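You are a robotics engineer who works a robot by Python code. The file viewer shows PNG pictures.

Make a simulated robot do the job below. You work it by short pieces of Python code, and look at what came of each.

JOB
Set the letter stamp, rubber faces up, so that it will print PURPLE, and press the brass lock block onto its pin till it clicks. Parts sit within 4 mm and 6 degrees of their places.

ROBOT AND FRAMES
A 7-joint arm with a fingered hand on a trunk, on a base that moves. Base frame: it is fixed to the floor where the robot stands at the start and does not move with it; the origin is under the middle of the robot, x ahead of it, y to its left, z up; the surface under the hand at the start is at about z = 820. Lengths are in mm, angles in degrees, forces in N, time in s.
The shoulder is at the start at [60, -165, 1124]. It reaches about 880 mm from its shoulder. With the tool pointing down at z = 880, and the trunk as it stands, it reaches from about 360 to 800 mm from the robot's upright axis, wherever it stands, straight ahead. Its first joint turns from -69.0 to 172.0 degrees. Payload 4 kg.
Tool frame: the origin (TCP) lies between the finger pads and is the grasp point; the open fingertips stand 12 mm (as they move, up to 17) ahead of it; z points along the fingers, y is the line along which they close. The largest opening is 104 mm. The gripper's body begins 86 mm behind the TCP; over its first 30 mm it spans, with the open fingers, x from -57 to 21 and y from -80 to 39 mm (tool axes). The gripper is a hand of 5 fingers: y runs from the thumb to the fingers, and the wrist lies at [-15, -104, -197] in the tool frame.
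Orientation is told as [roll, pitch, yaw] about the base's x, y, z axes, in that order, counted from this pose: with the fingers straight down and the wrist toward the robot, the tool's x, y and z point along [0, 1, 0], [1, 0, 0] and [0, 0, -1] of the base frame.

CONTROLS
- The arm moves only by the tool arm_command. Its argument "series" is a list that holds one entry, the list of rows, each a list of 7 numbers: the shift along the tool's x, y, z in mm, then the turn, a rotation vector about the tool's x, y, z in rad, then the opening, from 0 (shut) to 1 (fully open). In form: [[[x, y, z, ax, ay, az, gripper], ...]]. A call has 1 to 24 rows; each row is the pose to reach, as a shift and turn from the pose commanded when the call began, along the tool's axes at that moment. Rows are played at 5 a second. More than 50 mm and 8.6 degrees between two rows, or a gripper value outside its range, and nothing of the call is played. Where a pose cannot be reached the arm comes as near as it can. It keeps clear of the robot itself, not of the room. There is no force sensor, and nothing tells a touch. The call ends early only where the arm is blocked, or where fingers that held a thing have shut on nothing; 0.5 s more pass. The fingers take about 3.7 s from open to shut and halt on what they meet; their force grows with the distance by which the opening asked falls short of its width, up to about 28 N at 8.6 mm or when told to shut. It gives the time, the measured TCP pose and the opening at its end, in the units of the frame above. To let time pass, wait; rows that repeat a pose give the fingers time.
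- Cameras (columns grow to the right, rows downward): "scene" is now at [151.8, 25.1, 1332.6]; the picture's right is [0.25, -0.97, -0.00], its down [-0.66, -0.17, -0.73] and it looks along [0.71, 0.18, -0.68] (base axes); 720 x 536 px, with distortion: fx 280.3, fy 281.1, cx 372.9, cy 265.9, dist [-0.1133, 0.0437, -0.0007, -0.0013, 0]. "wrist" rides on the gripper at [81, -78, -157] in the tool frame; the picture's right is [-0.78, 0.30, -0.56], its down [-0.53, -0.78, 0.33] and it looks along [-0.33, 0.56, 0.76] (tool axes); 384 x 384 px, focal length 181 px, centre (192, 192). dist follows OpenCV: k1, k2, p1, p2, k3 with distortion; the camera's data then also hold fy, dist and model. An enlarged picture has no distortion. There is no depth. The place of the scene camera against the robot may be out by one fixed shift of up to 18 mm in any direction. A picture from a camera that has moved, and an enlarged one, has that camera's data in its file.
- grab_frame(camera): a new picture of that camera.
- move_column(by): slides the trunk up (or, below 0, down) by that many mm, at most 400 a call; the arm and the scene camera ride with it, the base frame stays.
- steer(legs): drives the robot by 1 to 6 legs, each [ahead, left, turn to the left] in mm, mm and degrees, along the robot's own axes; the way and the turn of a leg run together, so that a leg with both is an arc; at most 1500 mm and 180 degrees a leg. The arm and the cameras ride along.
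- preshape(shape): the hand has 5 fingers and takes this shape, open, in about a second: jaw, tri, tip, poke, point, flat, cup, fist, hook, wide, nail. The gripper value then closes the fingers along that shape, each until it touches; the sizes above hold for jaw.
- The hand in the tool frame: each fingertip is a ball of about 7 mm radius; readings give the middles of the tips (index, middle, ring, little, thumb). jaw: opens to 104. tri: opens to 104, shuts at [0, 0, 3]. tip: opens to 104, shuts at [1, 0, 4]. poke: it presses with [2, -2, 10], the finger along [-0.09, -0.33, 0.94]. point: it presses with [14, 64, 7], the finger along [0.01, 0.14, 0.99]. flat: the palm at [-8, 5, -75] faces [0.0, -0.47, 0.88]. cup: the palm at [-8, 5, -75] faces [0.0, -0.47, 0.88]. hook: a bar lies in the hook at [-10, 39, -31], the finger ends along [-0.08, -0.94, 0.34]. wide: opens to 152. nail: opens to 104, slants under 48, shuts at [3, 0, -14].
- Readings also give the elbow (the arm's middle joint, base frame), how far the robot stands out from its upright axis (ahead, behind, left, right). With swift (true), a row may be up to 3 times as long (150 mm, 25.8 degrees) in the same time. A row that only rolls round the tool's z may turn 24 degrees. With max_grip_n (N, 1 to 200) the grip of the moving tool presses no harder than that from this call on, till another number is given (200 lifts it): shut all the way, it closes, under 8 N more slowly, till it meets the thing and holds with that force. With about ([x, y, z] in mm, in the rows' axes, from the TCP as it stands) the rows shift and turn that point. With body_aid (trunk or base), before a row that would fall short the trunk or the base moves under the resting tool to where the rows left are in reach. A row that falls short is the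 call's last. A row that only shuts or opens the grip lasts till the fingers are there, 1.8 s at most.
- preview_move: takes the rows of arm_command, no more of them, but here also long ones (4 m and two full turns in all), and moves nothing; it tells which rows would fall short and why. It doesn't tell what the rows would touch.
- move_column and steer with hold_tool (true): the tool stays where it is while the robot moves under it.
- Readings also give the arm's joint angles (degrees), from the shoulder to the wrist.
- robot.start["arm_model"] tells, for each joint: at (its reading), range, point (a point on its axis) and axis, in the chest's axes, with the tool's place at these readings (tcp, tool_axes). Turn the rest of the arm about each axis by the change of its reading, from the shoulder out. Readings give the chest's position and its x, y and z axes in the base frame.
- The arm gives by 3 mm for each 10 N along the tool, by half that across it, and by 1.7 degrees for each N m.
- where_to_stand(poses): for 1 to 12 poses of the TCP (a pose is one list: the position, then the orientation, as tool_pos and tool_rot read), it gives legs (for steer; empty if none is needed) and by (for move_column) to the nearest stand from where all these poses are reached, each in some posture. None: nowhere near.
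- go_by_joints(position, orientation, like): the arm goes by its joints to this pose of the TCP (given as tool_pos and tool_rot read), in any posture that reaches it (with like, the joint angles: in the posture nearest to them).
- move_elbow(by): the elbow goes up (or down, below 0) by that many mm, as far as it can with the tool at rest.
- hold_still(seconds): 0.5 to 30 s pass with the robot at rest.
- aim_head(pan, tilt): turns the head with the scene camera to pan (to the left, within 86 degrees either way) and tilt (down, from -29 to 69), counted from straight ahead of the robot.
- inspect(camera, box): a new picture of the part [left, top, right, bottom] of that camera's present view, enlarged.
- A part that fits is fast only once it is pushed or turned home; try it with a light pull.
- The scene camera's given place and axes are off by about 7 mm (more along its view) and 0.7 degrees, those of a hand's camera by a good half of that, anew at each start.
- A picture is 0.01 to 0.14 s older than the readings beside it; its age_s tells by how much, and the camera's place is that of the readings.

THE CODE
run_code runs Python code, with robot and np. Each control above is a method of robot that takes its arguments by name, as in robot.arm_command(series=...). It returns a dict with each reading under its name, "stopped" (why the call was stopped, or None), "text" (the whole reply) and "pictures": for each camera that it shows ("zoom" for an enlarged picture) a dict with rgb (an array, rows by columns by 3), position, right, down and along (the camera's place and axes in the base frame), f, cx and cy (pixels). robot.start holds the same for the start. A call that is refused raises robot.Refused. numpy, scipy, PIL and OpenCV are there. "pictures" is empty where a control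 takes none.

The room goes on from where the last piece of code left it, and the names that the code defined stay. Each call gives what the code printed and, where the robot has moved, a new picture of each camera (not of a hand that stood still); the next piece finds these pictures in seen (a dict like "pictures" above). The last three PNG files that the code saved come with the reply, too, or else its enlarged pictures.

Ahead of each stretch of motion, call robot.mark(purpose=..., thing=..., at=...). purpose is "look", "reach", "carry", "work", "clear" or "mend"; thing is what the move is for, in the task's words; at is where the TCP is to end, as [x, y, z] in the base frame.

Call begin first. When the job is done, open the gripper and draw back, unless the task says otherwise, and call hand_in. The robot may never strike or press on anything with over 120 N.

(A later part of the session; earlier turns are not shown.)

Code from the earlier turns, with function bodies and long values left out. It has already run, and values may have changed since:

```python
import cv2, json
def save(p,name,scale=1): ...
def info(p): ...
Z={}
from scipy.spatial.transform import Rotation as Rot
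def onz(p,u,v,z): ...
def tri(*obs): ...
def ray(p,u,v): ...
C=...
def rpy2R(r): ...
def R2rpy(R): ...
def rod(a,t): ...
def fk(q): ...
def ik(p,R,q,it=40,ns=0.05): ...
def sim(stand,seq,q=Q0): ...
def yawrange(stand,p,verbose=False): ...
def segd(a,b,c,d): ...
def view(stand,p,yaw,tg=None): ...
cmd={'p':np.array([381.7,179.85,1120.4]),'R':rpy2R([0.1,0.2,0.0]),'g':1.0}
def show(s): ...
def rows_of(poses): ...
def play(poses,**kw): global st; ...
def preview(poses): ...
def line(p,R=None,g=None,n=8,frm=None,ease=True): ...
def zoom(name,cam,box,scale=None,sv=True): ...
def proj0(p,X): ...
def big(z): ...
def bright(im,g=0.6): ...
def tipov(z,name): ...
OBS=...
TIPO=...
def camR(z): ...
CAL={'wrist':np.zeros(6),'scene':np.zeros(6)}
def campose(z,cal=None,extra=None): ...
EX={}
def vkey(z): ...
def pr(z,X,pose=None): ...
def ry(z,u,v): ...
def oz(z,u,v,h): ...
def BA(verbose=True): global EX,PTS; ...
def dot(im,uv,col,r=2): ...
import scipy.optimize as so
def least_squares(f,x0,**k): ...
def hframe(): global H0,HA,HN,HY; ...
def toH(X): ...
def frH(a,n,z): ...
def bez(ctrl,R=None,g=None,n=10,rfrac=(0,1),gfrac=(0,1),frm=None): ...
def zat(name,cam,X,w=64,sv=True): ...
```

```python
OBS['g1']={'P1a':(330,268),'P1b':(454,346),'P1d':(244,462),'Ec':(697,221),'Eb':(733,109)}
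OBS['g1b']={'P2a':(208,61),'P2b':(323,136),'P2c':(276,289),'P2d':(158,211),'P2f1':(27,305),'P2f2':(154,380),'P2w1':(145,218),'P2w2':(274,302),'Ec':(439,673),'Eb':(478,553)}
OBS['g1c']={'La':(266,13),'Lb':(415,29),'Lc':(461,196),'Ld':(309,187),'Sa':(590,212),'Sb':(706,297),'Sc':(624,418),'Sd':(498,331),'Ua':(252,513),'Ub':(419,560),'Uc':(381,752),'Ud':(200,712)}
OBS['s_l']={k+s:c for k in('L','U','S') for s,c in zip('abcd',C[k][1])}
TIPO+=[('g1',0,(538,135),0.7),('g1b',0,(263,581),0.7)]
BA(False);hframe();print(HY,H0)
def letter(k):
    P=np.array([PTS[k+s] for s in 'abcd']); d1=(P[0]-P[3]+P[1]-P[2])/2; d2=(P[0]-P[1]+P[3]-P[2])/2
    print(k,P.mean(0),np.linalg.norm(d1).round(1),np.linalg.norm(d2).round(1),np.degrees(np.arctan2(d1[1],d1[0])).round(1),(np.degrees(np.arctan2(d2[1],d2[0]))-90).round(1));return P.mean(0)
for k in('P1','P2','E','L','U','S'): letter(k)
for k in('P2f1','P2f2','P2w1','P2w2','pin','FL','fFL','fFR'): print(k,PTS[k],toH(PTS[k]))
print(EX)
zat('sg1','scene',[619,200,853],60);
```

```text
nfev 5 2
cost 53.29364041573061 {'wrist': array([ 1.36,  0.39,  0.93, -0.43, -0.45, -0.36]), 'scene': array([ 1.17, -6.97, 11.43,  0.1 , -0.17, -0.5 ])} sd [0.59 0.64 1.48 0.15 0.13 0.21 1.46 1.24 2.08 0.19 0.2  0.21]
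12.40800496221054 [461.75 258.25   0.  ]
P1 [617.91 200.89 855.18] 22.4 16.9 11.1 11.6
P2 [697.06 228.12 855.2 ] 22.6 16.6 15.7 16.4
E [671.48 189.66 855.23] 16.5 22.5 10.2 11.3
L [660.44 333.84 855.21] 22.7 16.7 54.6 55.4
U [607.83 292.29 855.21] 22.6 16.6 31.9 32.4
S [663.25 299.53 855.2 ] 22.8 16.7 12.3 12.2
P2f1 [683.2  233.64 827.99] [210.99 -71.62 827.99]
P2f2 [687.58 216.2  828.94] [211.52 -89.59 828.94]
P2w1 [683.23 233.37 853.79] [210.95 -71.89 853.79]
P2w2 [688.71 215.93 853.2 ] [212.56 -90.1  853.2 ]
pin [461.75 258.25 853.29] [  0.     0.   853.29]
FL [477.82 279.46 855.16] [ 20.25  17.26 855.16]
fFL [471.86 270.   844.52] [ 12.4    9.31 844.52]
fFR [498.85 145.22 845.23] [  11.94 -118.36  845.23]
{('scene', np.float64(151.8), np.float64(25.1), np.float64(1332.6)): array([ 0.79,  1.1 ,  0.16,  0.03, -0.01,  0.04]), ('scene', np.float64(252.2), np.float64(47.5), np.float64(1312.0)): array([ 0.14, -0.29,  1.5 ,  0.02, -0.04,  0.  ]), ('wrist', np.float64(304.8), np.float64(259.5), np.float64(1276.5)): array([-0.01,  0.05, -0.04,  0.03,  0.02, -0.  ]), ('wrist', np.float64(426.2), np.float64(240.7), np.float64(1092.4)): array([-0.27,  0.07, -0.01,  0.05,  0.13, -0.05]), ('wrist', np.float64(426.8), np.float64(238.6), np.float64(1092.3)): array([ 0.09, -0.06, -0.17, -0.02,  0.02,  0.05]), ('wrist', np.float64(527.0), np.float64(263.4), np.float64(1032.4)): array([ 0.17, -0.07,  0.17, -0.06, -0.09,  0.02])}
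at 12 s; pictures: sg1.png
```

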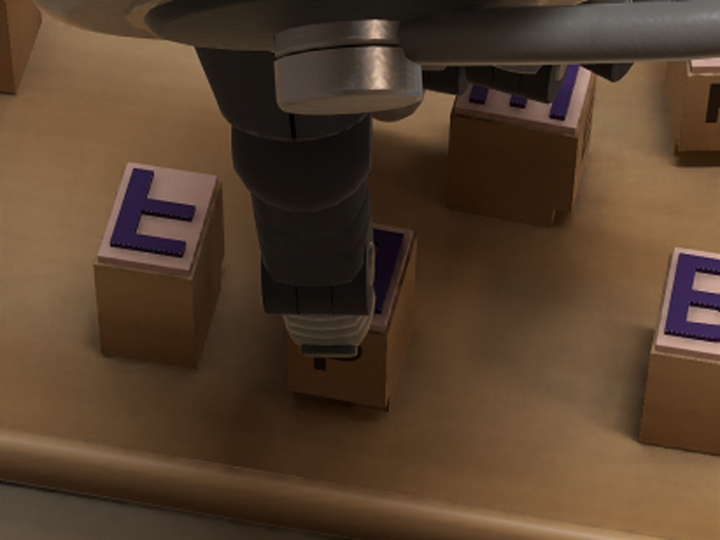

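```python
play(line([617.9,200.5,850.4],rpy2R([0,0,11.1]),n=4))
zat('g2','wrist',[618,201,848],64);zat('sg2','scene',[618,201,848],60);
```

```text
t 13.3 pos [617.9, 202.3, 850.0] rot [0.3, 0.1, 11.3] grip 37.9 stopped None
   cmd [617.9 200.5 850.4] [ 0.   0.  11.1] tips [0.8, 26.0, 3.8] [-0.1, -27.7, 2.8] q [95.0, 30.8, -108.9, 112.1, -129.7, 80.7, -74.2] elbow [590.2, -129.3, 1141.7] chest [128.6, -8.9, 1121.7]
at 13 s; pictures: scene, wrist, g2.png, sg2.png
```

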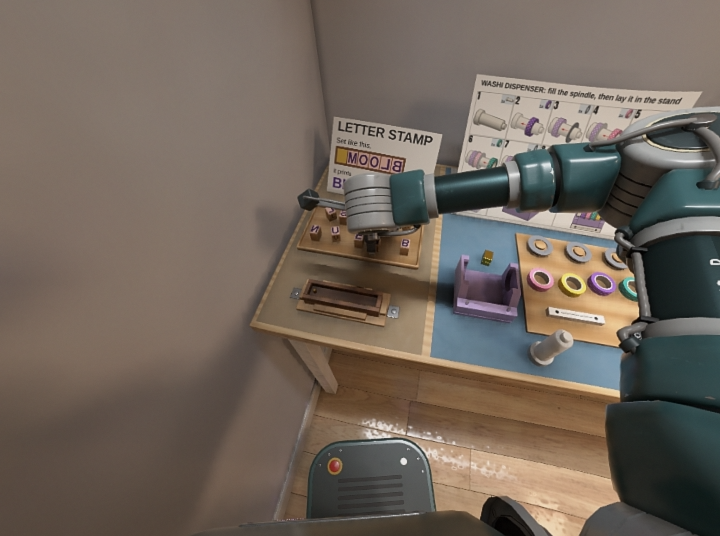

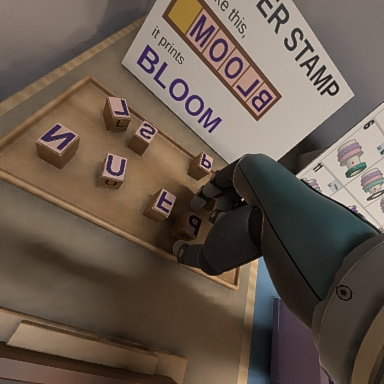

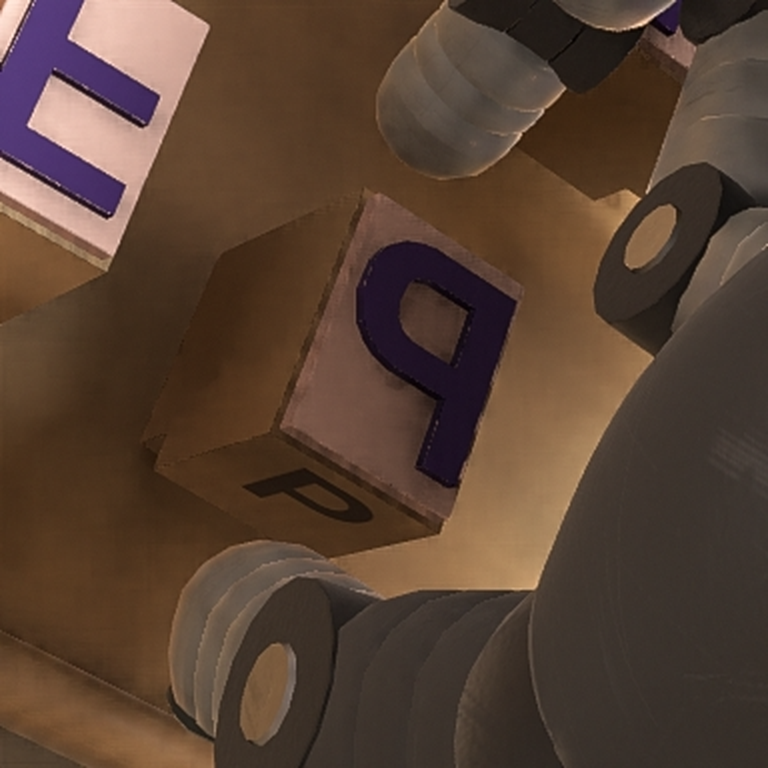

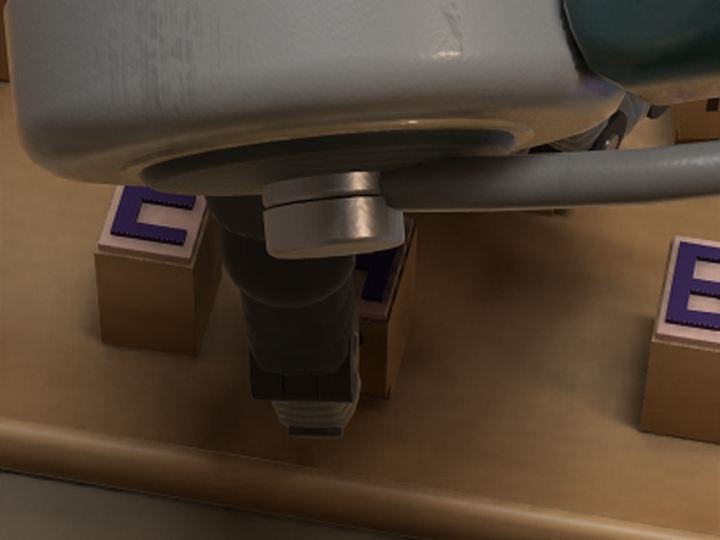

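```python
OBS['g2']={'P1a':(378,193),'P1b':(524,287),'P1c':(451,520),'P1d':(286,420)}
OBS['sg1']={'P1b':(413,229),'P1c':(385,326),'Ec':(576,128),'Ed':(453,110)}
TIPO+=[('g2',0,(445,112),0.7)]
BA(False);hframe();letter('P1')
def tipsw(z): return z['tp']+z['tips'][[0,4]]@z['tR'].T
for n in('sg1','sg2'):
    z=Z[n];print(n,pr(z,tipsw(z)),pr(z,[PTS['P1'+s] for s in 'abcd']))
z=Z['g2'];print(pr(z,tipsw(z)));print('letter in tool',z['tR'].T@(letter('P1')-z['tp']),EX[vkey(z)])
for n in('h_w','f_w','w1a','w2a','g1','g2'):
    z=Z[n];print(n,z['tR'].T@(z['position']-z['tp']),Rot.from_matrix(z['tR'].T@camR(z)).as_rotvec(degrees=True))
```

```text
nfev 5 2
cost 68.76842762897546 {'wrist': array([ 1.58,  1.15,  0.82, -0.32, -0.54, -0.43]), 'scene': array([ 2.29, -6.36, 10.35,  0.21, -0.3 , -0.59])} sd [0.55 0.59 1.42 0.14 0.13 0.2  1.42 1.19 2.01 0.17 0.18 0.2 ]
P1 [618.07 201.36 854.51] 22.6 17.0 10.9 11.2
sg1 [[389.6   83.27]
 [330.72 309.85]] [[320.16 215.02]
 [411.71 230.43]
 [385.81 326.43]
 [289.51 309.29]]
sg2 [[377.6  175.9 ]
 [317.47 398.9 ]] [[325.14 199.01]
 [416.82 214.42]
 [390.98 310.53]
 [294.54 293.4 ]]
[[432.05 118.88]
 [250.8  663.43]]
P1 [618.07 201.36 854.51] 22.6 17.0 10.9 11.2
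letter in tool [-0.93 -0.03 -4.51] [-0.13 -0.56  0.12 -0.18  0.02 -0.07]
h_w [  80.07  -77.54 -155.59] [-38.64  38.7  143.58]
f_w [  80.07  -77.24 -155.69] [-38.61  38.63 143.61]
w1a [  80.74  -78.97 -156.22] [-38.48  38.52 143.79]
w2a [  80.79  -76.66 -156.59] [-38.45  38.49 143.48]
g1 [  81.43  -78.08 -155.59] [-38.5   38.33 143.7 ]
g2 [  82.55  -76.54 -157.14] [-38.63  38.63 143.6 ]
at 13 s; pictures: none, as the robot has not moved
```

```python
def RV(v): return cv2.Rodrigues(np.radians(np.array(v,float)))[0]
def VR(R): return np.degrees(Rot.from_matrix(R).as_rotvec())
NOMp=np.array([81,-77.8,-156.6])
def setnom():
    global NOMR
    d={vkey(z):z for z in Z.values() if z.get('cam')=='wrist'}
    NOMR=Rot.from_matrix([z['tR'].T@camR(z) for z in d.values()]).mean().as_matrix()
setnom()
def hand(z,extra=None):
    if extra is None: extra=EX.get(vkey(z),np.zeros(6))
    return z['tp']+extra[:3],RV(extra[3:])@z['tR']
def mount(c): return NOMp+NOMR@c[:3],NOMR@RV(c[3:])
def campose(z,cal=None,extra=None):
    c=(cal or CAL)[z['cam']]
    if extra is None: extra=EX.get(vkey(z),np.zeros(6))
    if z['cam']=='wrist' and 'tp' in z:
        p,R=hand(z,extra);mp,mR=mount(c);return p+R@mp,R@mR
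    R=camR(z);return z['position']+R@c[:3]+extra[:3],RV(extra[3:])@R@RV(c[3:])
def prior(z,e):
    if z['cam']!='wrist': return e/np.array([1.5,1.5,1.5,.15,.15,.15])
    if 'cR' not in z: z['cR']=camR(z)
    p,R=hand(z,e)
    return np.r_[e[:3]/0.6,e[3:]/0.17,(p+R@NOMp-z['position'])/0.7,np.degrees(cv2.Rodrigues(R@NOMR@z['cR'].T)[0].ravel())/0.12]
def BA(verbose=False):
    global PTS,EX
    names=sorted({k for o in OBS.values() for k in o});vz={vkey(Z[n]):Z[n] for n in OBS};views=list(vz)
    X0=[PTS[k] if k in PTS else next(oz(Z[n],*o[k],854) for n,o in OBS.items() if k in o) for k in names]
    def un(x): return {'wrist':x[:6],'scene':x[6:12]},dict(zip(views,x[12:12+6*len(views)].reshape(-1,6))),dict(zip(names,x[12+6*len(views):].reshape(-1,3)))
    def res(x,det=False):
        cal,ex,P=un(x);r=[x[:3]/2.5,x[3:6]/0.35,x[6:9]/10,x[9:12]/0.6]
        for v in views: r.append(prior(vz[v],ex[v]))
        cp={v:campose(vz[v],cal,ex[v]) for v in views}
        for n,o in OBS.items():
            z=Z[n];e=pr(z,[P[k] for k in o],cp[vkey(z)])-np.array(list(o.values()));r.append(e.ravel()/1.5)
            if det: print(n,np.abs(e).max().round(1),ex[vkey(z)])
        for n,i,uv,s in TIPO:
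            z=Z[n];X=z['tp']+z['tR']@z['tips'][i]
            q=pr(z,z['tips'][i],mount(cal['wrist'])) if z['cam']=='wrist' else pr(z,X,campose(z,cal,np.zeros(6)))
            e=(q[0]-uv)/(z['f']*z['scale'])*((X-z['position'])@z['along']);r.append(e/s)
            if det: print(n,i,e)
        r.append(np.array([P[k][2]-P['FL'][2] for k in('FR','NL','NR')]+[P['bL'][2]-P['bR'][2]])/0.15)
        r.append(np.array([P[k][2]-P['P1a'][2] for k in names if k[-1] in 'abcd' and k[0] in 'PEULRSFBN'])/0.15)
        return np.concatenate(r)
    s=so.least_squares(res,np.r_[CAL['wrist'],CAL['scene'],np.zeros(6*len(views)),np.ravel(X0)],method='lm')
    cal,ex,PTS=un(s.x);EX.update(ex);CAL.update(cal);sd=np.sqrt(np.diag(np.linalg.inv(s.jac.T@s.jac)))
    print('cost',s.cost,CAL,'sd',sd[:12]);hframe();print('holder',HY,PTS['pin'],PTS['FL'][2])
    if verbose: res(s.x,True)
EX={}
TIPO=[t for t in TIPO if t[0] not in('g1b','g2')]+[('sg1',4,(328,318),np.array([1.0,2.5])),('sg2',4,(314,402),np.array([1.0,2.5]))]
BA(True)
z=Z['g2'];p,R=hand(z);print(p,R2rpy(R),'letter in tool',R.T@(letter('P1')-p))
p,R=hand(Z['g1']);print(p,R2rpy(R))
```

```text
cost 64.10366652240795 {'wrist': array([ 1.  ,  0.7 ,  1.77, -0.42, -0.47, -0.32]), 'scene': array([ 1.44, -6.24, 10.74,  0.24, -0.15, -0.48])} sd [0.59 0.61 1.31 0.13 0.12 0.2  1.39 1.18 1.89 0.16 0.15 0.2 ]
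holder 12.380595314718505 [462.09 258.61 851.72] 853.5928907685797
h_w 1.8 [ 0.24 -0.48 -0.38 -0.04 -0.09 -0.01]
w1a 0.7 [-1.23 -0.21 -0.62  0.08  0.07 -0.07]
w1b 0.9 [-1.23 -0.21 -0.62  0.08  0.07 -0.07]
w1c 2.3 [-1.23 -0.21 -0.62  0.08  0.07 -0.07]
w2a 0.7 [ 0.34  0.61 -0.13  0.05  0.09  0.11]
w2b 0.7 [ 0.34  0.61 -0.13  0.05  0.09  0.11]
h_l 1.4 [ 0.75  0.88 -0.45  0.05  0.08  0.06]
h_r 1.2 [ 0.75  0.88 -0.45  0.05  0.08  0.06]
s2h 1.1 [-0.18 -0.16  0.73  0.01 -0.    0.01]
s_r 3.6 [ 0.75  0.88 -0.45  0.05  0.08  0.06]
g1 1.4 [-0.15  0.38 -0.69 -0.05  0.09 -0.01]
g1b 1.8 [-0.15  0.38 -0.69 -0.05  0.09 -0.01]
g1c 0.7 [-0.15  0.38 -0.69 -0.05  0.09 -0.01]
s_l 1.9 [ 0.75  0.88 -0.45  0.05  0.08  0.06]
g2 1.4 [ 1.03 -0.08  0.92 -0.1  -0.05 -0.02]
sg1 1.8 [-0.17 -0.29  0.34 -0.01 -0.05 -0.  ]
f_w 0 [0.04 0.92]
f2 0 [ 0.51 -0.13]
f2 4 [-0.76  0.45]
f_w 4 [-0.13 -0.58]
f_s 4 [ 1.08 -1.01]
f_s 1 [-0.34  1.42]
f_s 2 [-0.41  1.31]
f_s 3 [-0.75 -0.52]
g1 0 [-0.2  -0.35]
sg1 4 [ 0.49 -2.02]
sg2 4 [-0.12 -0.35]
P1 [618.54 201.05 853.86] 22.6 17.0 10.8 11.1
[618.93 202.22 850.92] [ 0.19  0.07 11.28] letter in tool [-1.06 -0.61 -2.94]
[620.35 200.68 876.11] [ 0.17 -0.1  11.79]
at 13 s; pictures: none, as the robot has not moved
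```

```python
p=cmd['p']+cmd['R']@[-1.3,0,0.7]
play([(p,cmd['R'],0.33),(p,cmd['R'],0.0)],max_grip_n=10)
zat('g3','wrist',[618,201,848],64);zat('sg3','scene',[618,201,848],60);
```

```text
t 15.0 pos [618.6, 200.9, 850.0] rot [0.3, 0.0, 11.3] grip 20.7 stopped None
   cmd [618.15 199.22 849.7 ] [ 0.   0.  11.1] tips [0.2, 17.0, 4.0] [-0.3, -17.4, 2.7] q [94.9, 31.1, -109.0, 112.4, -129.9, 80.6, -74.1] elbow [594.1, -130.4, 1143.5] chest [128.6, -9.0, 1121.7]
at 15 s; pictures: scene, wrist, g3.png, sg3.png
```

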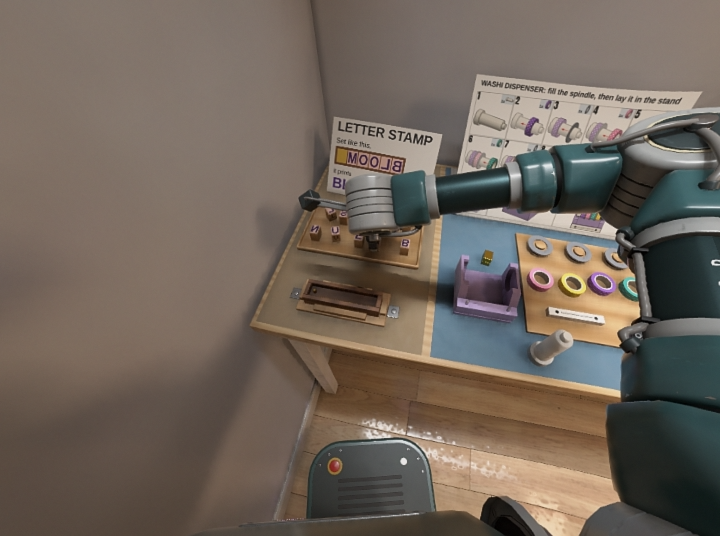

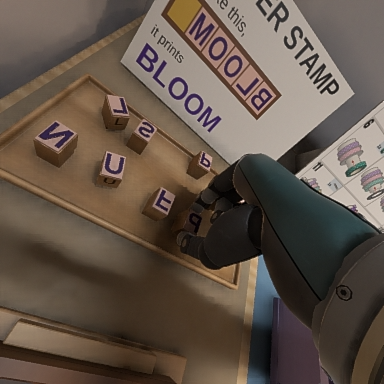

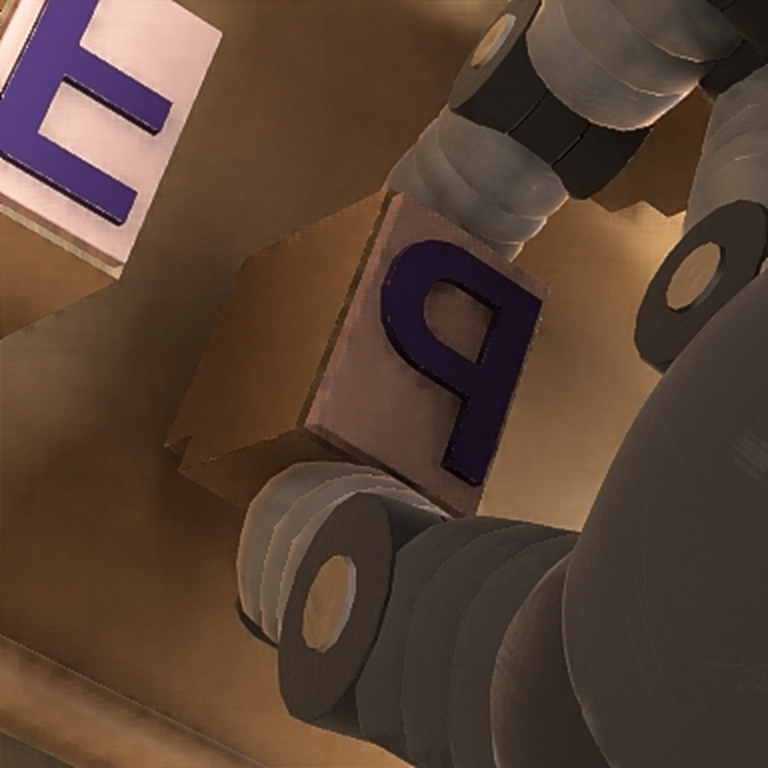

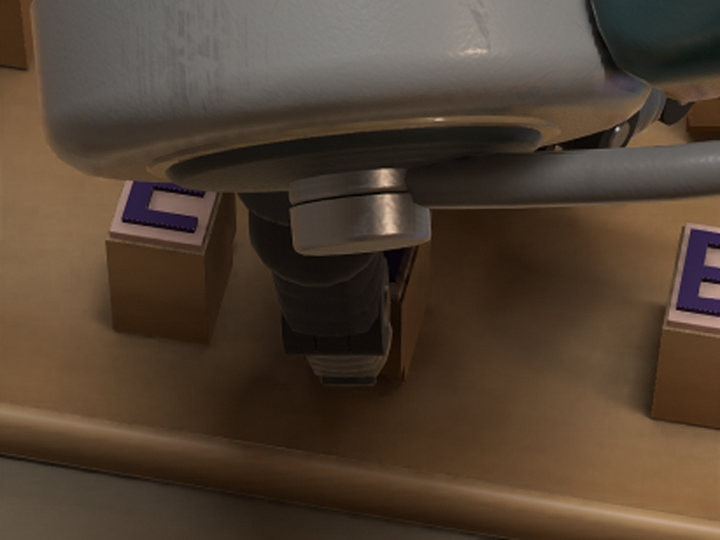

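```python
tg=frH(0,-106.5,883)
robot.mark(purpose='carry',thing='letter P',at=frH(0,-109.5,867).tolist())
play(bez([cmd['p']+[0,0,50],tg+[10,3,25],tg],rpy2R([0,0,12.6]),n=11))
zat('p1','wrist',tg+[0,0,-12],64);zat('p1b','wrist',frH(0,0,850),90);zat('p1c','wrist',tg+[0,0,-12],110);
```

```text
t 17.5 pos [485.4, 156.1, 884.3] rot [0.1, 0.2, 12.9] grip 21.2 stopped None
   cmd [484.92 154.59 883.  ] [ 0.   0.  12.6] tips [1.0, 16.8, 4.2] [-0.3, -17.4, 2.7] q [97.9, 28.0, -106.8, 136.5, -125.5, 96.8, -55.3] elbow [591.3, -114.3, 1160.2] chest [127.1, -9.3, 1125.3]
at 18 s; pictures: scene, wrist, p1.png, p1b.png, p1c.png
```

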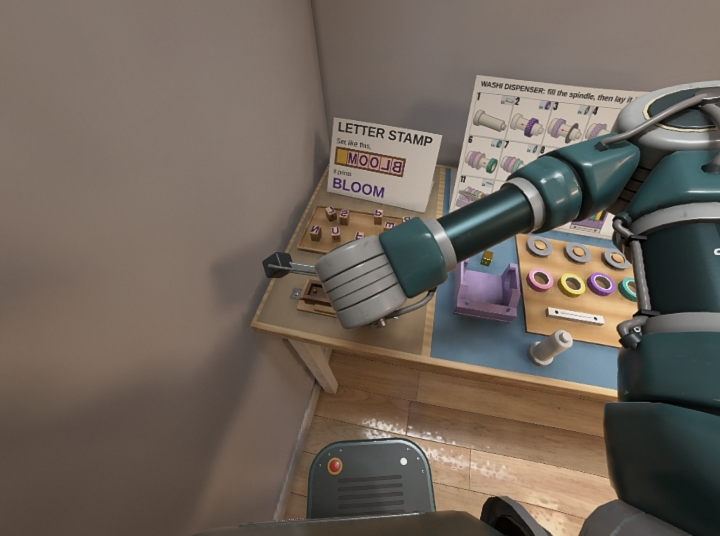

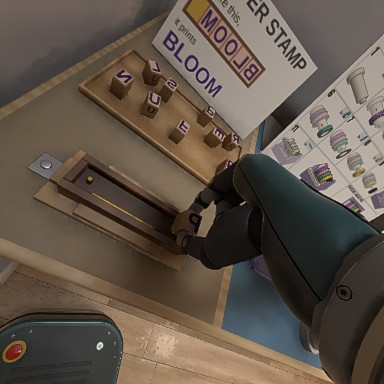

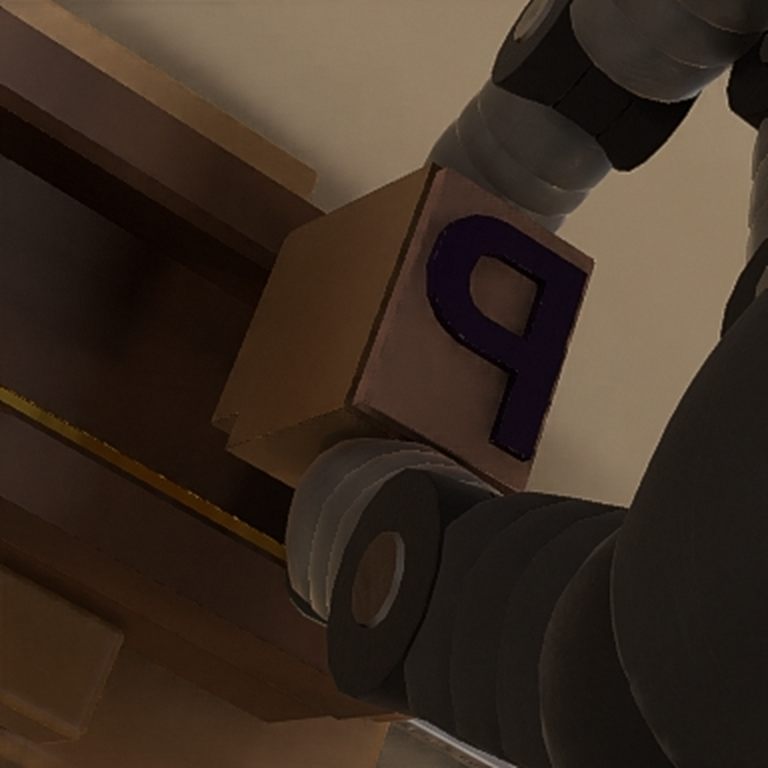

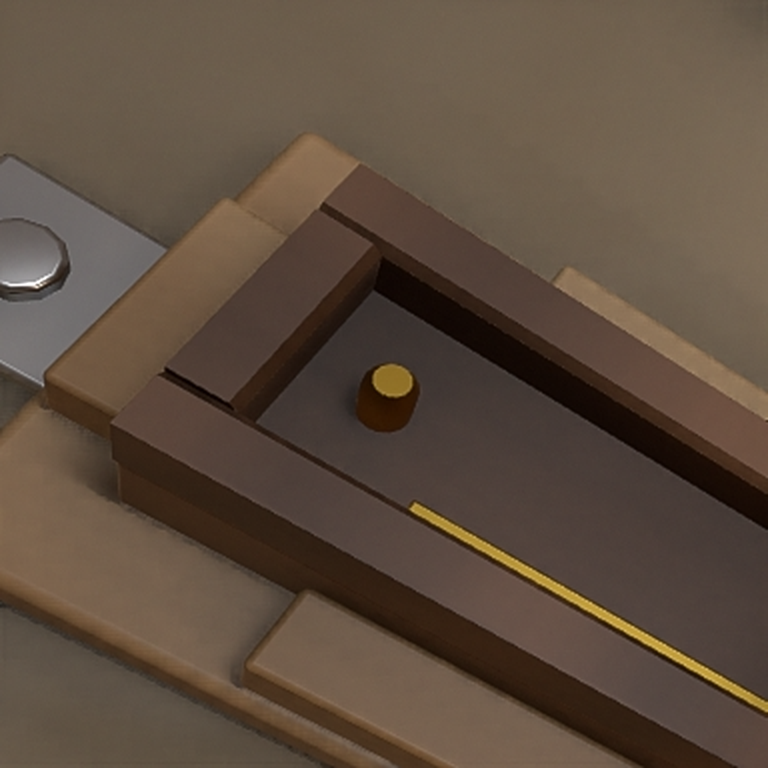

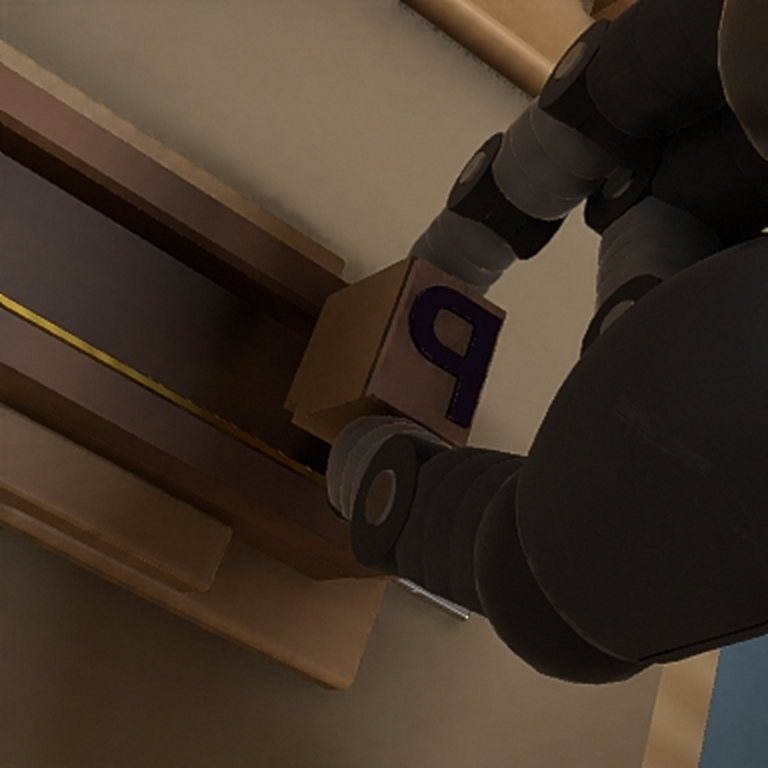

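```python
OBS['p1b']={'pin':(392,380),'FL':(361,164),'NL':(110,421),'iFL':(323,202),'iNL':(160,373),'fFL':(374,289),'ribL':(416,501)}
OBS['p1']={'cN':(123,632),'cF':(317,174)};OBS['w2b'].update(cN=(333,537),cF=(490,165));OBS['w1b'].update(cN=(306,530),cF=(466,156))
setnom();BA()
for k in('FL','NL','FR','NR','iFL','iNL','fFL','fFR','ribL','ribR','eF','eN','cN','cF'): print(k,toH(PTS[k]))
def lmodel(d):
    U,L,H,ru,rl,rh,nu,nh=d;M={}
    for s,(a,b) in zip('abcd',[(1,1),(1,-1),(-1,-1),(-1,1)]):
        M[s]=[a*ru,b*rl,rh];M['w'+s]=[a*U,b*L,H];M['f'+s]=[U if a>0 else -U+nu,b*L,0]
        if a<0: M['o'+s]=[-U,b*L,nh];M['i'+s]=[-U+nu,b*L,nh]
    return {k:np.array(v,float) for k,v in M.items()}
pk={'a':(378,193),'b':(524,287),'c':(451,520),'d':(286,420),'wa':(364,189),'wd':(276,430),'wc':(441,535),'fa':(219,259),'fd':(141,442),'od':(155,470),'id':(166,433)}
pk1={'a':(330,268),'b':(454,346),'d':(244,462),'wa':(318,265),'wd':(236,468),'fa':(208,316),'fd':(135,476),'od':(145,497)}
c=letter('P1')
def f(x):
    M=lmodel(x[:8]);R=RV([0,0,x[8]]);o=np.r_[x[9:11],c[2]-x[5]]
    return np.concatenate([(pr(Z[n],[o+R@M[k] for k in q])-list(q.values())).ravel() for n,q in(('g2',pk),('g1',pk1))])
s=so.least_squares(f,[12,9,26,11.4,8.4,27.5,3.5,4.5,11,c[0],c[1]]);print(s.x,np.abs(s.fun).max())
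```

```text
cost 68.41948206009728 {'wrist': array([ 0.88,  0.82,  1.83, -0.4 , -0.46, -0.36]), 'scene': array([ 1.24, -6.44, 11.2 ,  0.22, -0.13, -0.5 ])} sd [0.57 0.59 1.3  0.13 0.12 0.18 1.34 1.15 1.8  0.15 0.15 0.19]
holder 12.4210328748933 [462.06 258.53 851.98] 853.9372427071179
FL [ 20.28  17.26 853.94]
NL [-20.34  17.36 853.95]
FR [  20.32 -127.17  853.94]
NR [ -20.37 -127.35  853.93]
iFL [ 13.66  17.54 853.15]
iNL [-13.48  17.25 853.94]
fFL [ 12.45   9.32 843.2 ]
fFR [  11.95 -118.55  844.04]
ribL [ -9.77  -9.45 847.94]
ribR [  -9.84 -118.57  848.64]
eF [  12.1  -120.47  854.03]
eN [ -12.64 -120.35  854.  ]
cN [ -21.58 -104.61  838.05]
cF [  31.72 -104.49  838.64]
P1 [618.44 201.11 854.09] 22.5 17.0 10.8 11.1
[ 11.81   8.87  26.53  11.26   8.51  28.04   3.49   5.48  11.   618.37 201.08] 5.244183931761427
at 18 s; pictures: none, as the robot has not moved
```

```python
LM=lmodel([11.85,8.9,26.5,11.3,8.45,28.0,3.5,5.4])
EDG=[('a','b'),('b','c'),('c','d'),('d','a'),('wa','wb'),('wb','wc'),('wc','wd'),('wd','wa'),('wa','fa'),('wb','fb'),('wc','oc'),('wd','od'),('fa','fb'),('fb','fc'),('fc','fd'),('fd','fa'),('oc','od')]
def seg(im,a,b,col): cv2.line(im,tuple(int(round(x*8)) for x in a),tuple(int(round(x*8)) for x in b),col,1,cv2.LINE_AA,3)
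def inhand(n,pk,flip=False,ztop=-4.0,sz=0.5,M=None):
    # pose of the letter in the tool frame
    M=M or LM;z=Z[n];Rb=np.array([[0,1,0],[1,0,0],[0,0,-1.]]).T@RV([0,0,180 if flip else 0]);h=M['a'][2]
    def f(x):
        R=Rb@RV(x[3:]);top=x[:3]+R@[0,0,h]
        return np.r_[(pr(z,[x[:3]+R@M[k] for k in pk],mount(CAL['wrist']))-list(pk.values())).ravel()/2,(top[2]-ztop)/sz,x[3:]/5]
    s=so.least_squares(f,[0,0,24,0,0,0]);x=s.x
    print('in hand foot',x[:3],'top',x[:3]+Rb@RV(x[3:])@[0,0,h],'rot',x[3:],'res',np.abs(s.fun[:-4]).max().round(1)*2);return x[:3],Rb@RV(x[3:])
def RH(): return np.array([HA,HN,[0,0,1]]).T
def where(n,G):
    p,R=hand(Z[n]);o=p+R@G[0];RR=R@G[1];print('hand',p,R2rpy(R),'-cmd',p-cmd['p'],'| foot(a,n,z)',toH(o),'rot',VR(RH().T@RR));return o,RR
HE=[((20.3,17.3,0),(20.3,-127.3,0)),((-20.35,17.3,0),(-20.35,-127.3,0)),((13.6,17.3,0),(13.6,-127.3,0)),((-13.6,17.3,0),(-13.6,-127.3,0)),((12.3,9.3,-10.4),(12.3,-118.6,-10.4)),((-9.8,-9.4,-5.7),(-9.8,-118.6,-5.7)),((20.3,17.3,0),(-20.35,17.3,0)),((20.3,-127.3,0),(-20.35,-127.3,0)),((12.3,-120.4,0),(-12.3,-120.4,0))]
def overlay(n,poses=(),name='a.png',M=None,g=0.55):
    M=M or LM;z=Z[n];im=bright(big(z),g);zt=PTS['FL'][2]
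    for a,b in HE: seg(im,*pr(z,[frH(a[0],a[1],zt+a[2]),frH(b[0],b[1],zt+b[2])]),(0,255,255))
    for o,R in poses:
        for a,b in EDG: seg(im,*pr(z,[o+R@M[a],o+R@M[b]]),(0,255,0))
    save(im,name)
G=inhand('p1',{'wa':(433,163),'wd':(346,405),'fa':(288,234),'fd':(212,421),'od':(227,448),'id':(238,411),'a':(446,167),'b':(595,260),'d':(357,397)})
overlay('p1',[where('p1',G)])
```

```text
in hand foot [ 0.08  0.84 24.04] top [ 0.44  0.85 -3.96] rot [-0.74  0.03  0.31] res 2.8
hand [485.23 155.95 883.98] [ 0.12  0.14 12.88] -cmd [0.3  1.36 0.98] | foot(a,n,z) [   1.33 -105.04  859.94] rot [-0.63  0.17  0.77]
at 18 s; pictures: a.png
```

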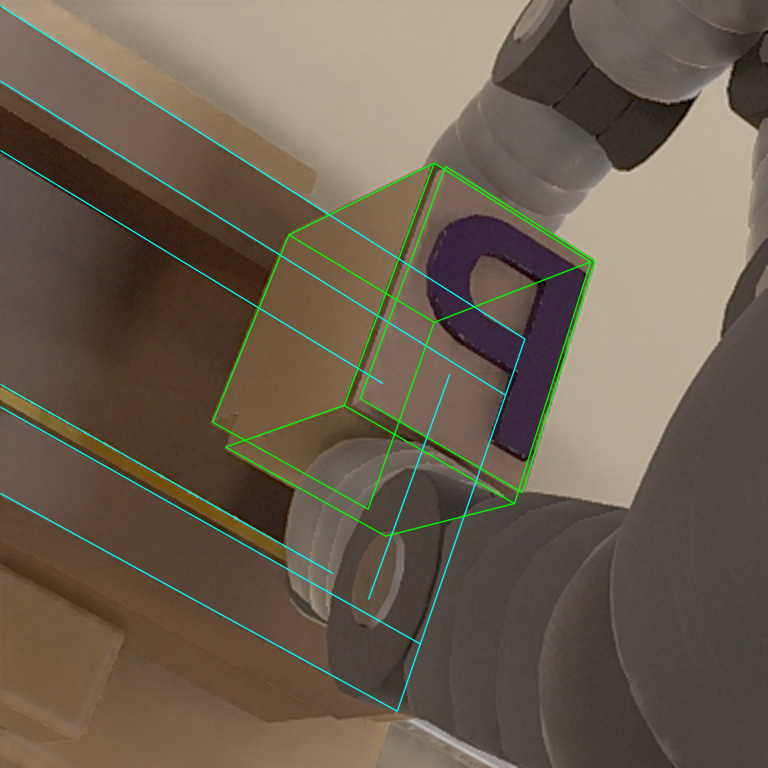

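```python
R=RV([0,0,-0.7])@cmd['R'];p=cmd['p']-1.35*HA-2.0*HN
play([(p+[0,0,-2],R,0),(p+[0,0,-5],R,0),(p+[0,0,-8],R,0),(p+[0,0,-11],R,0),(p+[0,0,-13.5],R,0)])
zat('p2','wrist',cmd['p']+[0,0,-12],64);zat('p2b','wrist',frH(0,0,850),90);
```

```text
t 18.8 pos [484.7, 153.7, 870.4] rot [0.4, -0.1, 12.0] grip 21.2 stopped None
   cmd [484.04 152.34 869.5 ] [ 0.   0.  11.9] tips [1.0, 16.8, 4.2] [-0.3, -17.4, 2.7] q [96.2, 27.6, -108.6, 136.4, -128.0, 97.1, -53.5] elbow [588.9, -111.8, 1152.2] chest [127.1, -9.4, 1125.3]
at 19 s; pictures: scene, wrist, p2.png, p2b.png
```

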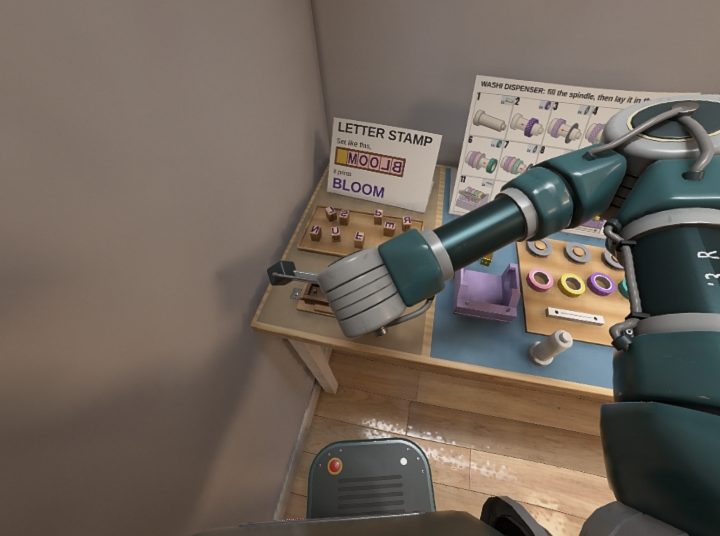

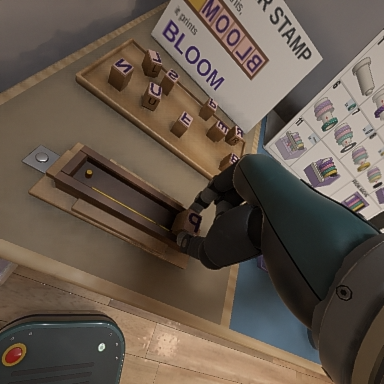

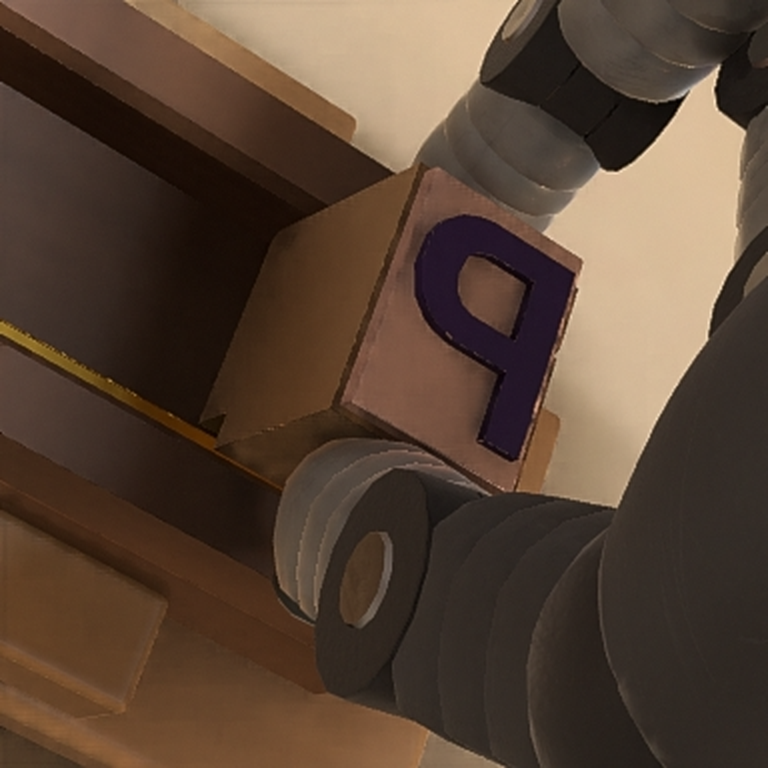

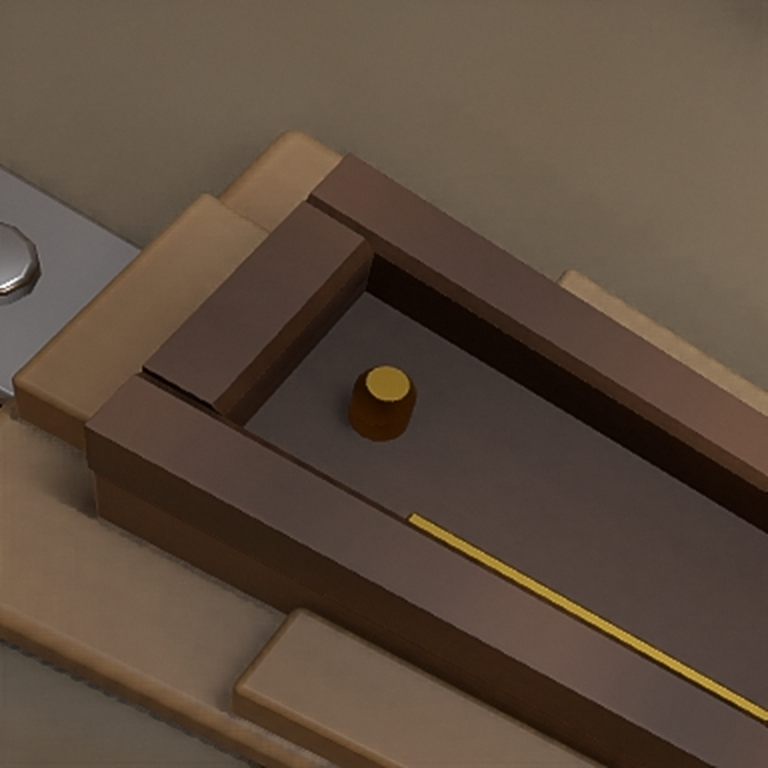

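```python
def locate(obs):
    z0=Z[next(iter(obs))]
    def f(e): return np.concatenate([prior(z0,e)]+[(pr(Z[n],[PTS[k] for k in o],campose(z0,None,e))-list(o.values())).ravel()/1.5 for n,o in obs.items()])
    s=so.least_squares(f,np.zeros(6),method='lm');EX[vkey(z0)]=s.x;print('locate',s.x,'res',(np.abs(s.fun[len(prior(z0,s.x)):]).max()*1.5).round(1))
o={'p2b':{'pin':(388,383),'FL':(349,153),'NL':(85,423),'iFL':(309,194),'iNL':(139,373),'fFL':(366,290),'ribL':(415,513)},'p2':{'cN':(168,601),'cF':(356,121)}}
locate(o)
G=inhand('p2',{'wa':(421,163),'wd':(334,405),'fa':(276,235),'fd':(200,421),'od':(216,448),'id':(226,412),'a':(434,167),'b':(583,260),'d':(345,397)})
overlay('p2',[where('p2',G)])
```

```text
locate [-0.18  0.03 -0.62 -0.11  0.04  0.06] res 2.2
in hand foot [ 0.02  0.81 24.06] top [ 0.42  0.87 -3.94] rot [-0.83  0.12  0.3 ] res 2.8
hand [484.52 153.73 869.78] [ 0.3  -0.04 12.06] -cmd [0.48 1.39 0.28] | foot(a,n,z) [   0.21 -107.04  845.72] rot [-0.52  0.08 -0.06]
at 19 s; pictures: a.png
```

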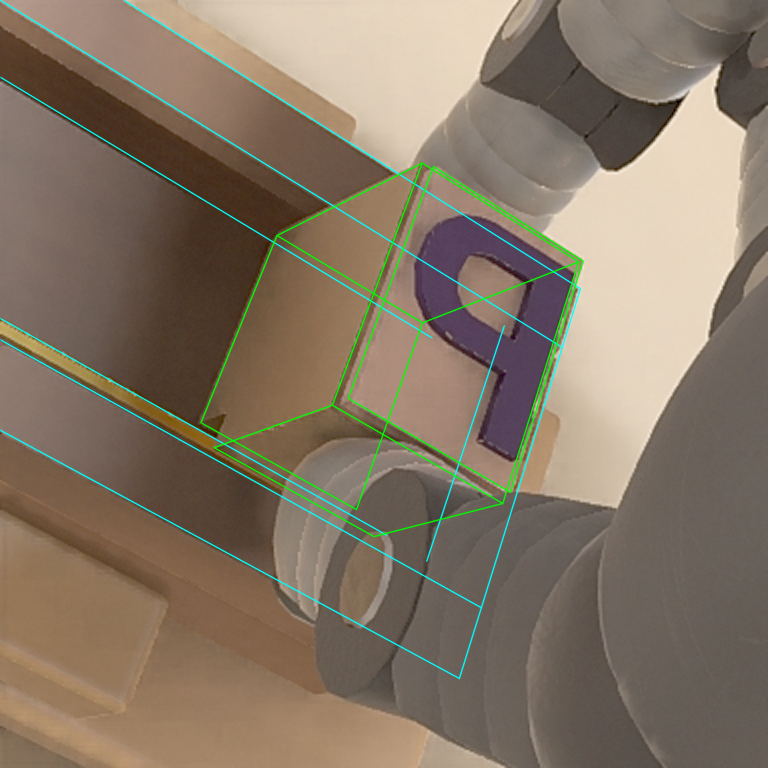

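```python
R=cmd['R'];p=cmd['p']-0.15*HA
play([(p-1.5*HN+[0,0,-1],R,0),(p-3.0*HN+[0,0,-1.6],R,0),(p-3.2*HN+[0,0,-2.5],R,0)])
zat('p3','wrist',cmd['p']+[0,0,-12],64);zat('p3b','wrist',frH(0,0,850),90);
```

```text
t 19.5 pos [485.1, 150.8, 868.2] rot [0.4, -0.1, 12.0] grip 21.2 stopped None
   cmd [484.58 149.19 867.  ] [ 0.   0.  11.9] tips [1.0, 16.8, 4.2] [-0.3, -17.4, 2.7] q [96.1, 28.2, -109.0, 136.7, -128.6, 96.8, -53.7] elbow [592.4, -113.9, 1153.5] chest [127.1, -9.6, 1125.3]
at 20 s; pictures: scene, wrist, p3.png, p3b.png
```

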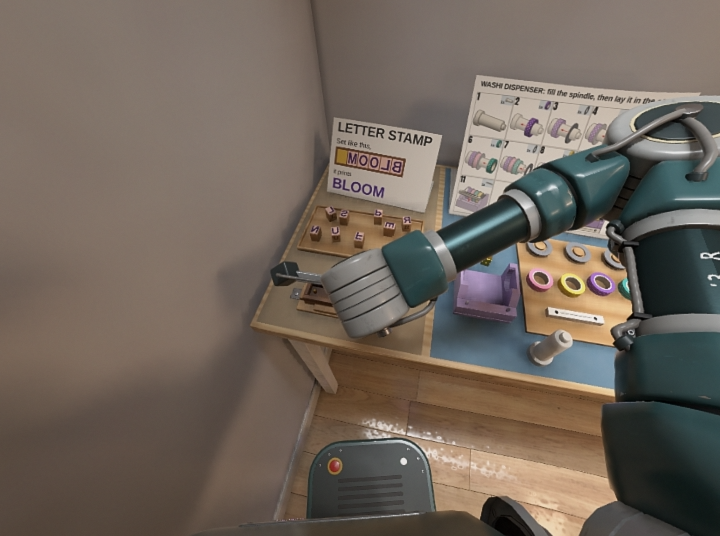

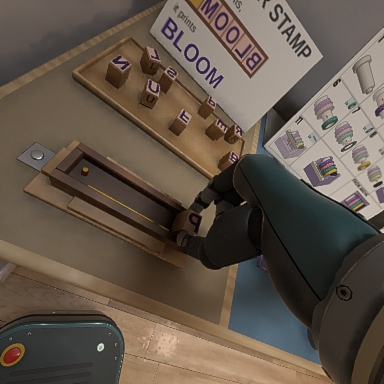

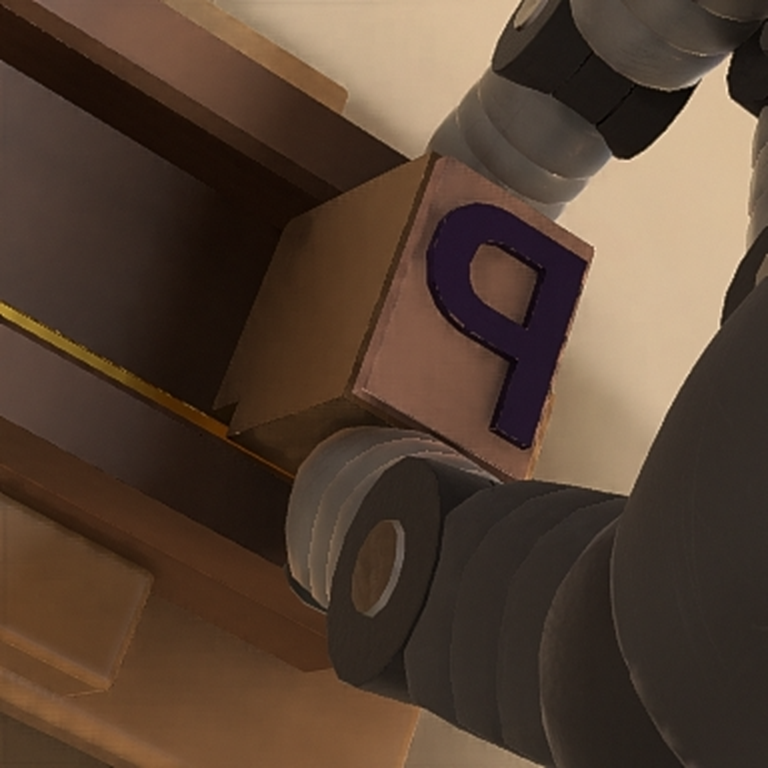

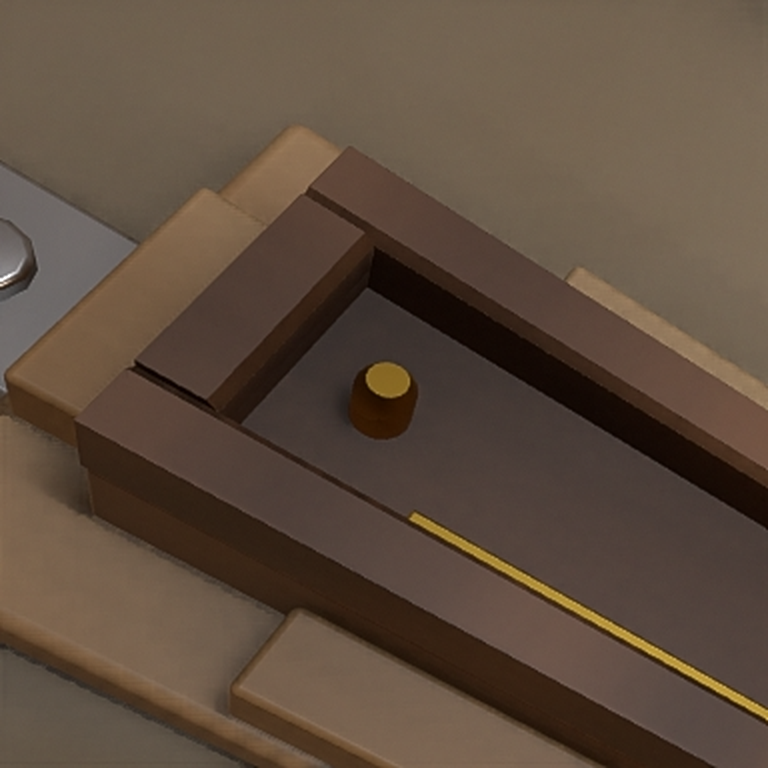

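```python
OBS.update(o)
o={'p3b':{'pin':(388,380),'FL':(349,145),'NL':(74,418),'iFL':(308,187),'iNL':(130,367),'fFL':(369,285),'ribL':(417,512)},'p3':{'cN':(153,575),'cF':(348,93)}}
locate(o)
G=inhand('p3',{'wa':(432,151),'wd':(346,393),'fa':(288,223),'fd':(212,409),'od':(228,436),'id':(238,401),'a':(446,155),'b':(595,248),'d':(357,385)})
overlay('p3',[where('p3',G)])
```

```text
locate [ 0.75 -0.34 -0.14 -0.15  0.05  0.02] res 2.8
in hand foot [ 0.01  0.8  24.06] top [ 0.44  0.86 -3.94] rot [-0.87  0.14  0.34] res 2.8
hand [485.85 150.46 868.06] [ 0.27 -0.02 12.02] -cmd [1.28 1.28 1.06] | foot(a,n,z) [   0.8  -110.54  844.01] rot [-0.61  0.12 -0.06]
at 20 s; pictures: a.png
```

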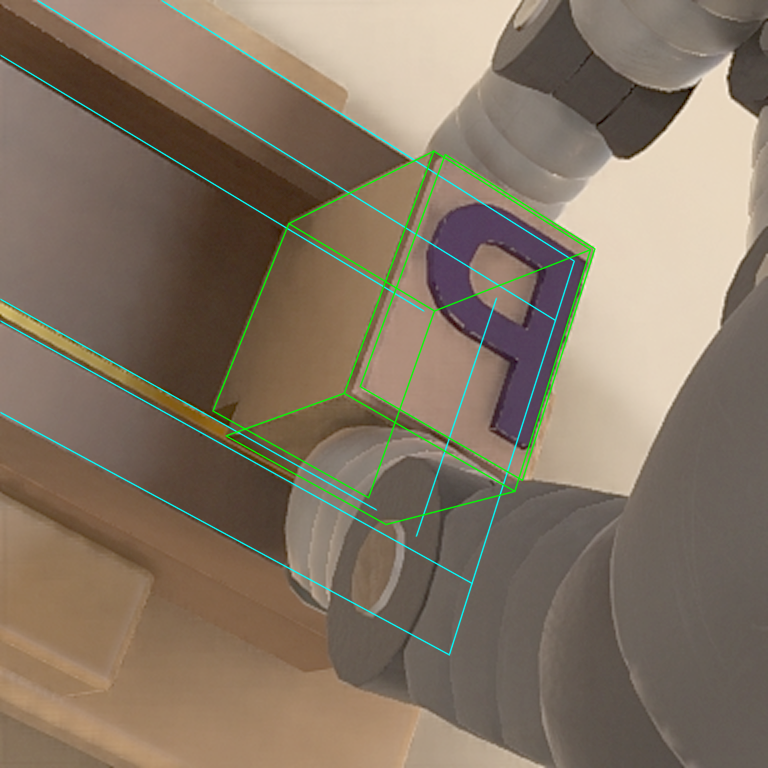

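```python
OFF=np.array([0.7,1.4,0.7])
def release(thing,g=0.34):
    robot.mark(purpose='clear',thing=thing,at=(cmd['p']+[0,0,22]).tolist())
    p,R=cmd['p'],cmd['R'];play([(p,R,g),(p+[0,0,4],R,g),(p+[0,0,12],R,g),(p+[0,0,22],R,g)])
release('letter P')
zat('r1','wrist',frH(0,-110,860),64);zat('r1b','wrist',frH(0,0,850),90,sv=False)
c=letter('U');tg=np.r_[c[:2],850.2]-OFF
robot.mark(purpose='reach',thing='letter U',at=(tg+OFF).tolist())
ps=bez([cmd['p']+[30,25,10],tg+[-5,-5,55],tg+[0,0,22]],rpy2R([0,0,32]),0.36,n=9,rfrac=(0,0.9));ps+=line(tg,n=3,frm=ps[-1])
play(ps)
zat('u1','wrist',c-[0,0,6],64);zat('su1','scene',frH(0,-55,855),110);
```

```text
t 21.5 pos [485.4, 148.9, 888.8] rot [0.4, -0.1, 12.0] grip 35.2 stopped None
   cmd [484.58 149.19 889.  ] [ 0.   0.  11.9] tips [0.0, 25.3, 3.4] [-0.1, -24.8, 2.8] q [98.4, 28.9, -106.3, 137.6, -124.8, 97.7, -54.7] elbow [590.2, -117.3, 1165.5] chest [126.9, -9.6, 1125.3]
U [608.4  292.66 854.12] 22.7 16.6 31.9 32.4
t 24.4 pos [608.6, 292.3, 848.9] rot [0.0, -0.4, 32.2] grip 37.0 stopped None
   cmd [607.7  291.26 849.5 ] [ 0.  0. 32.] tips [-0.2, 26.2, 3.7] [0.1, -25.8, 2.2] q [93.5, 21.9, -107.2, 101.3, -129.3, 67.6, -92.6] elbow [591.2, -76.2, 1137.8] chest [127.6, -8.9, 1125.3]
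at 24 s; pictures: scene, wrist, r1.png, u1.png, su1.png
```

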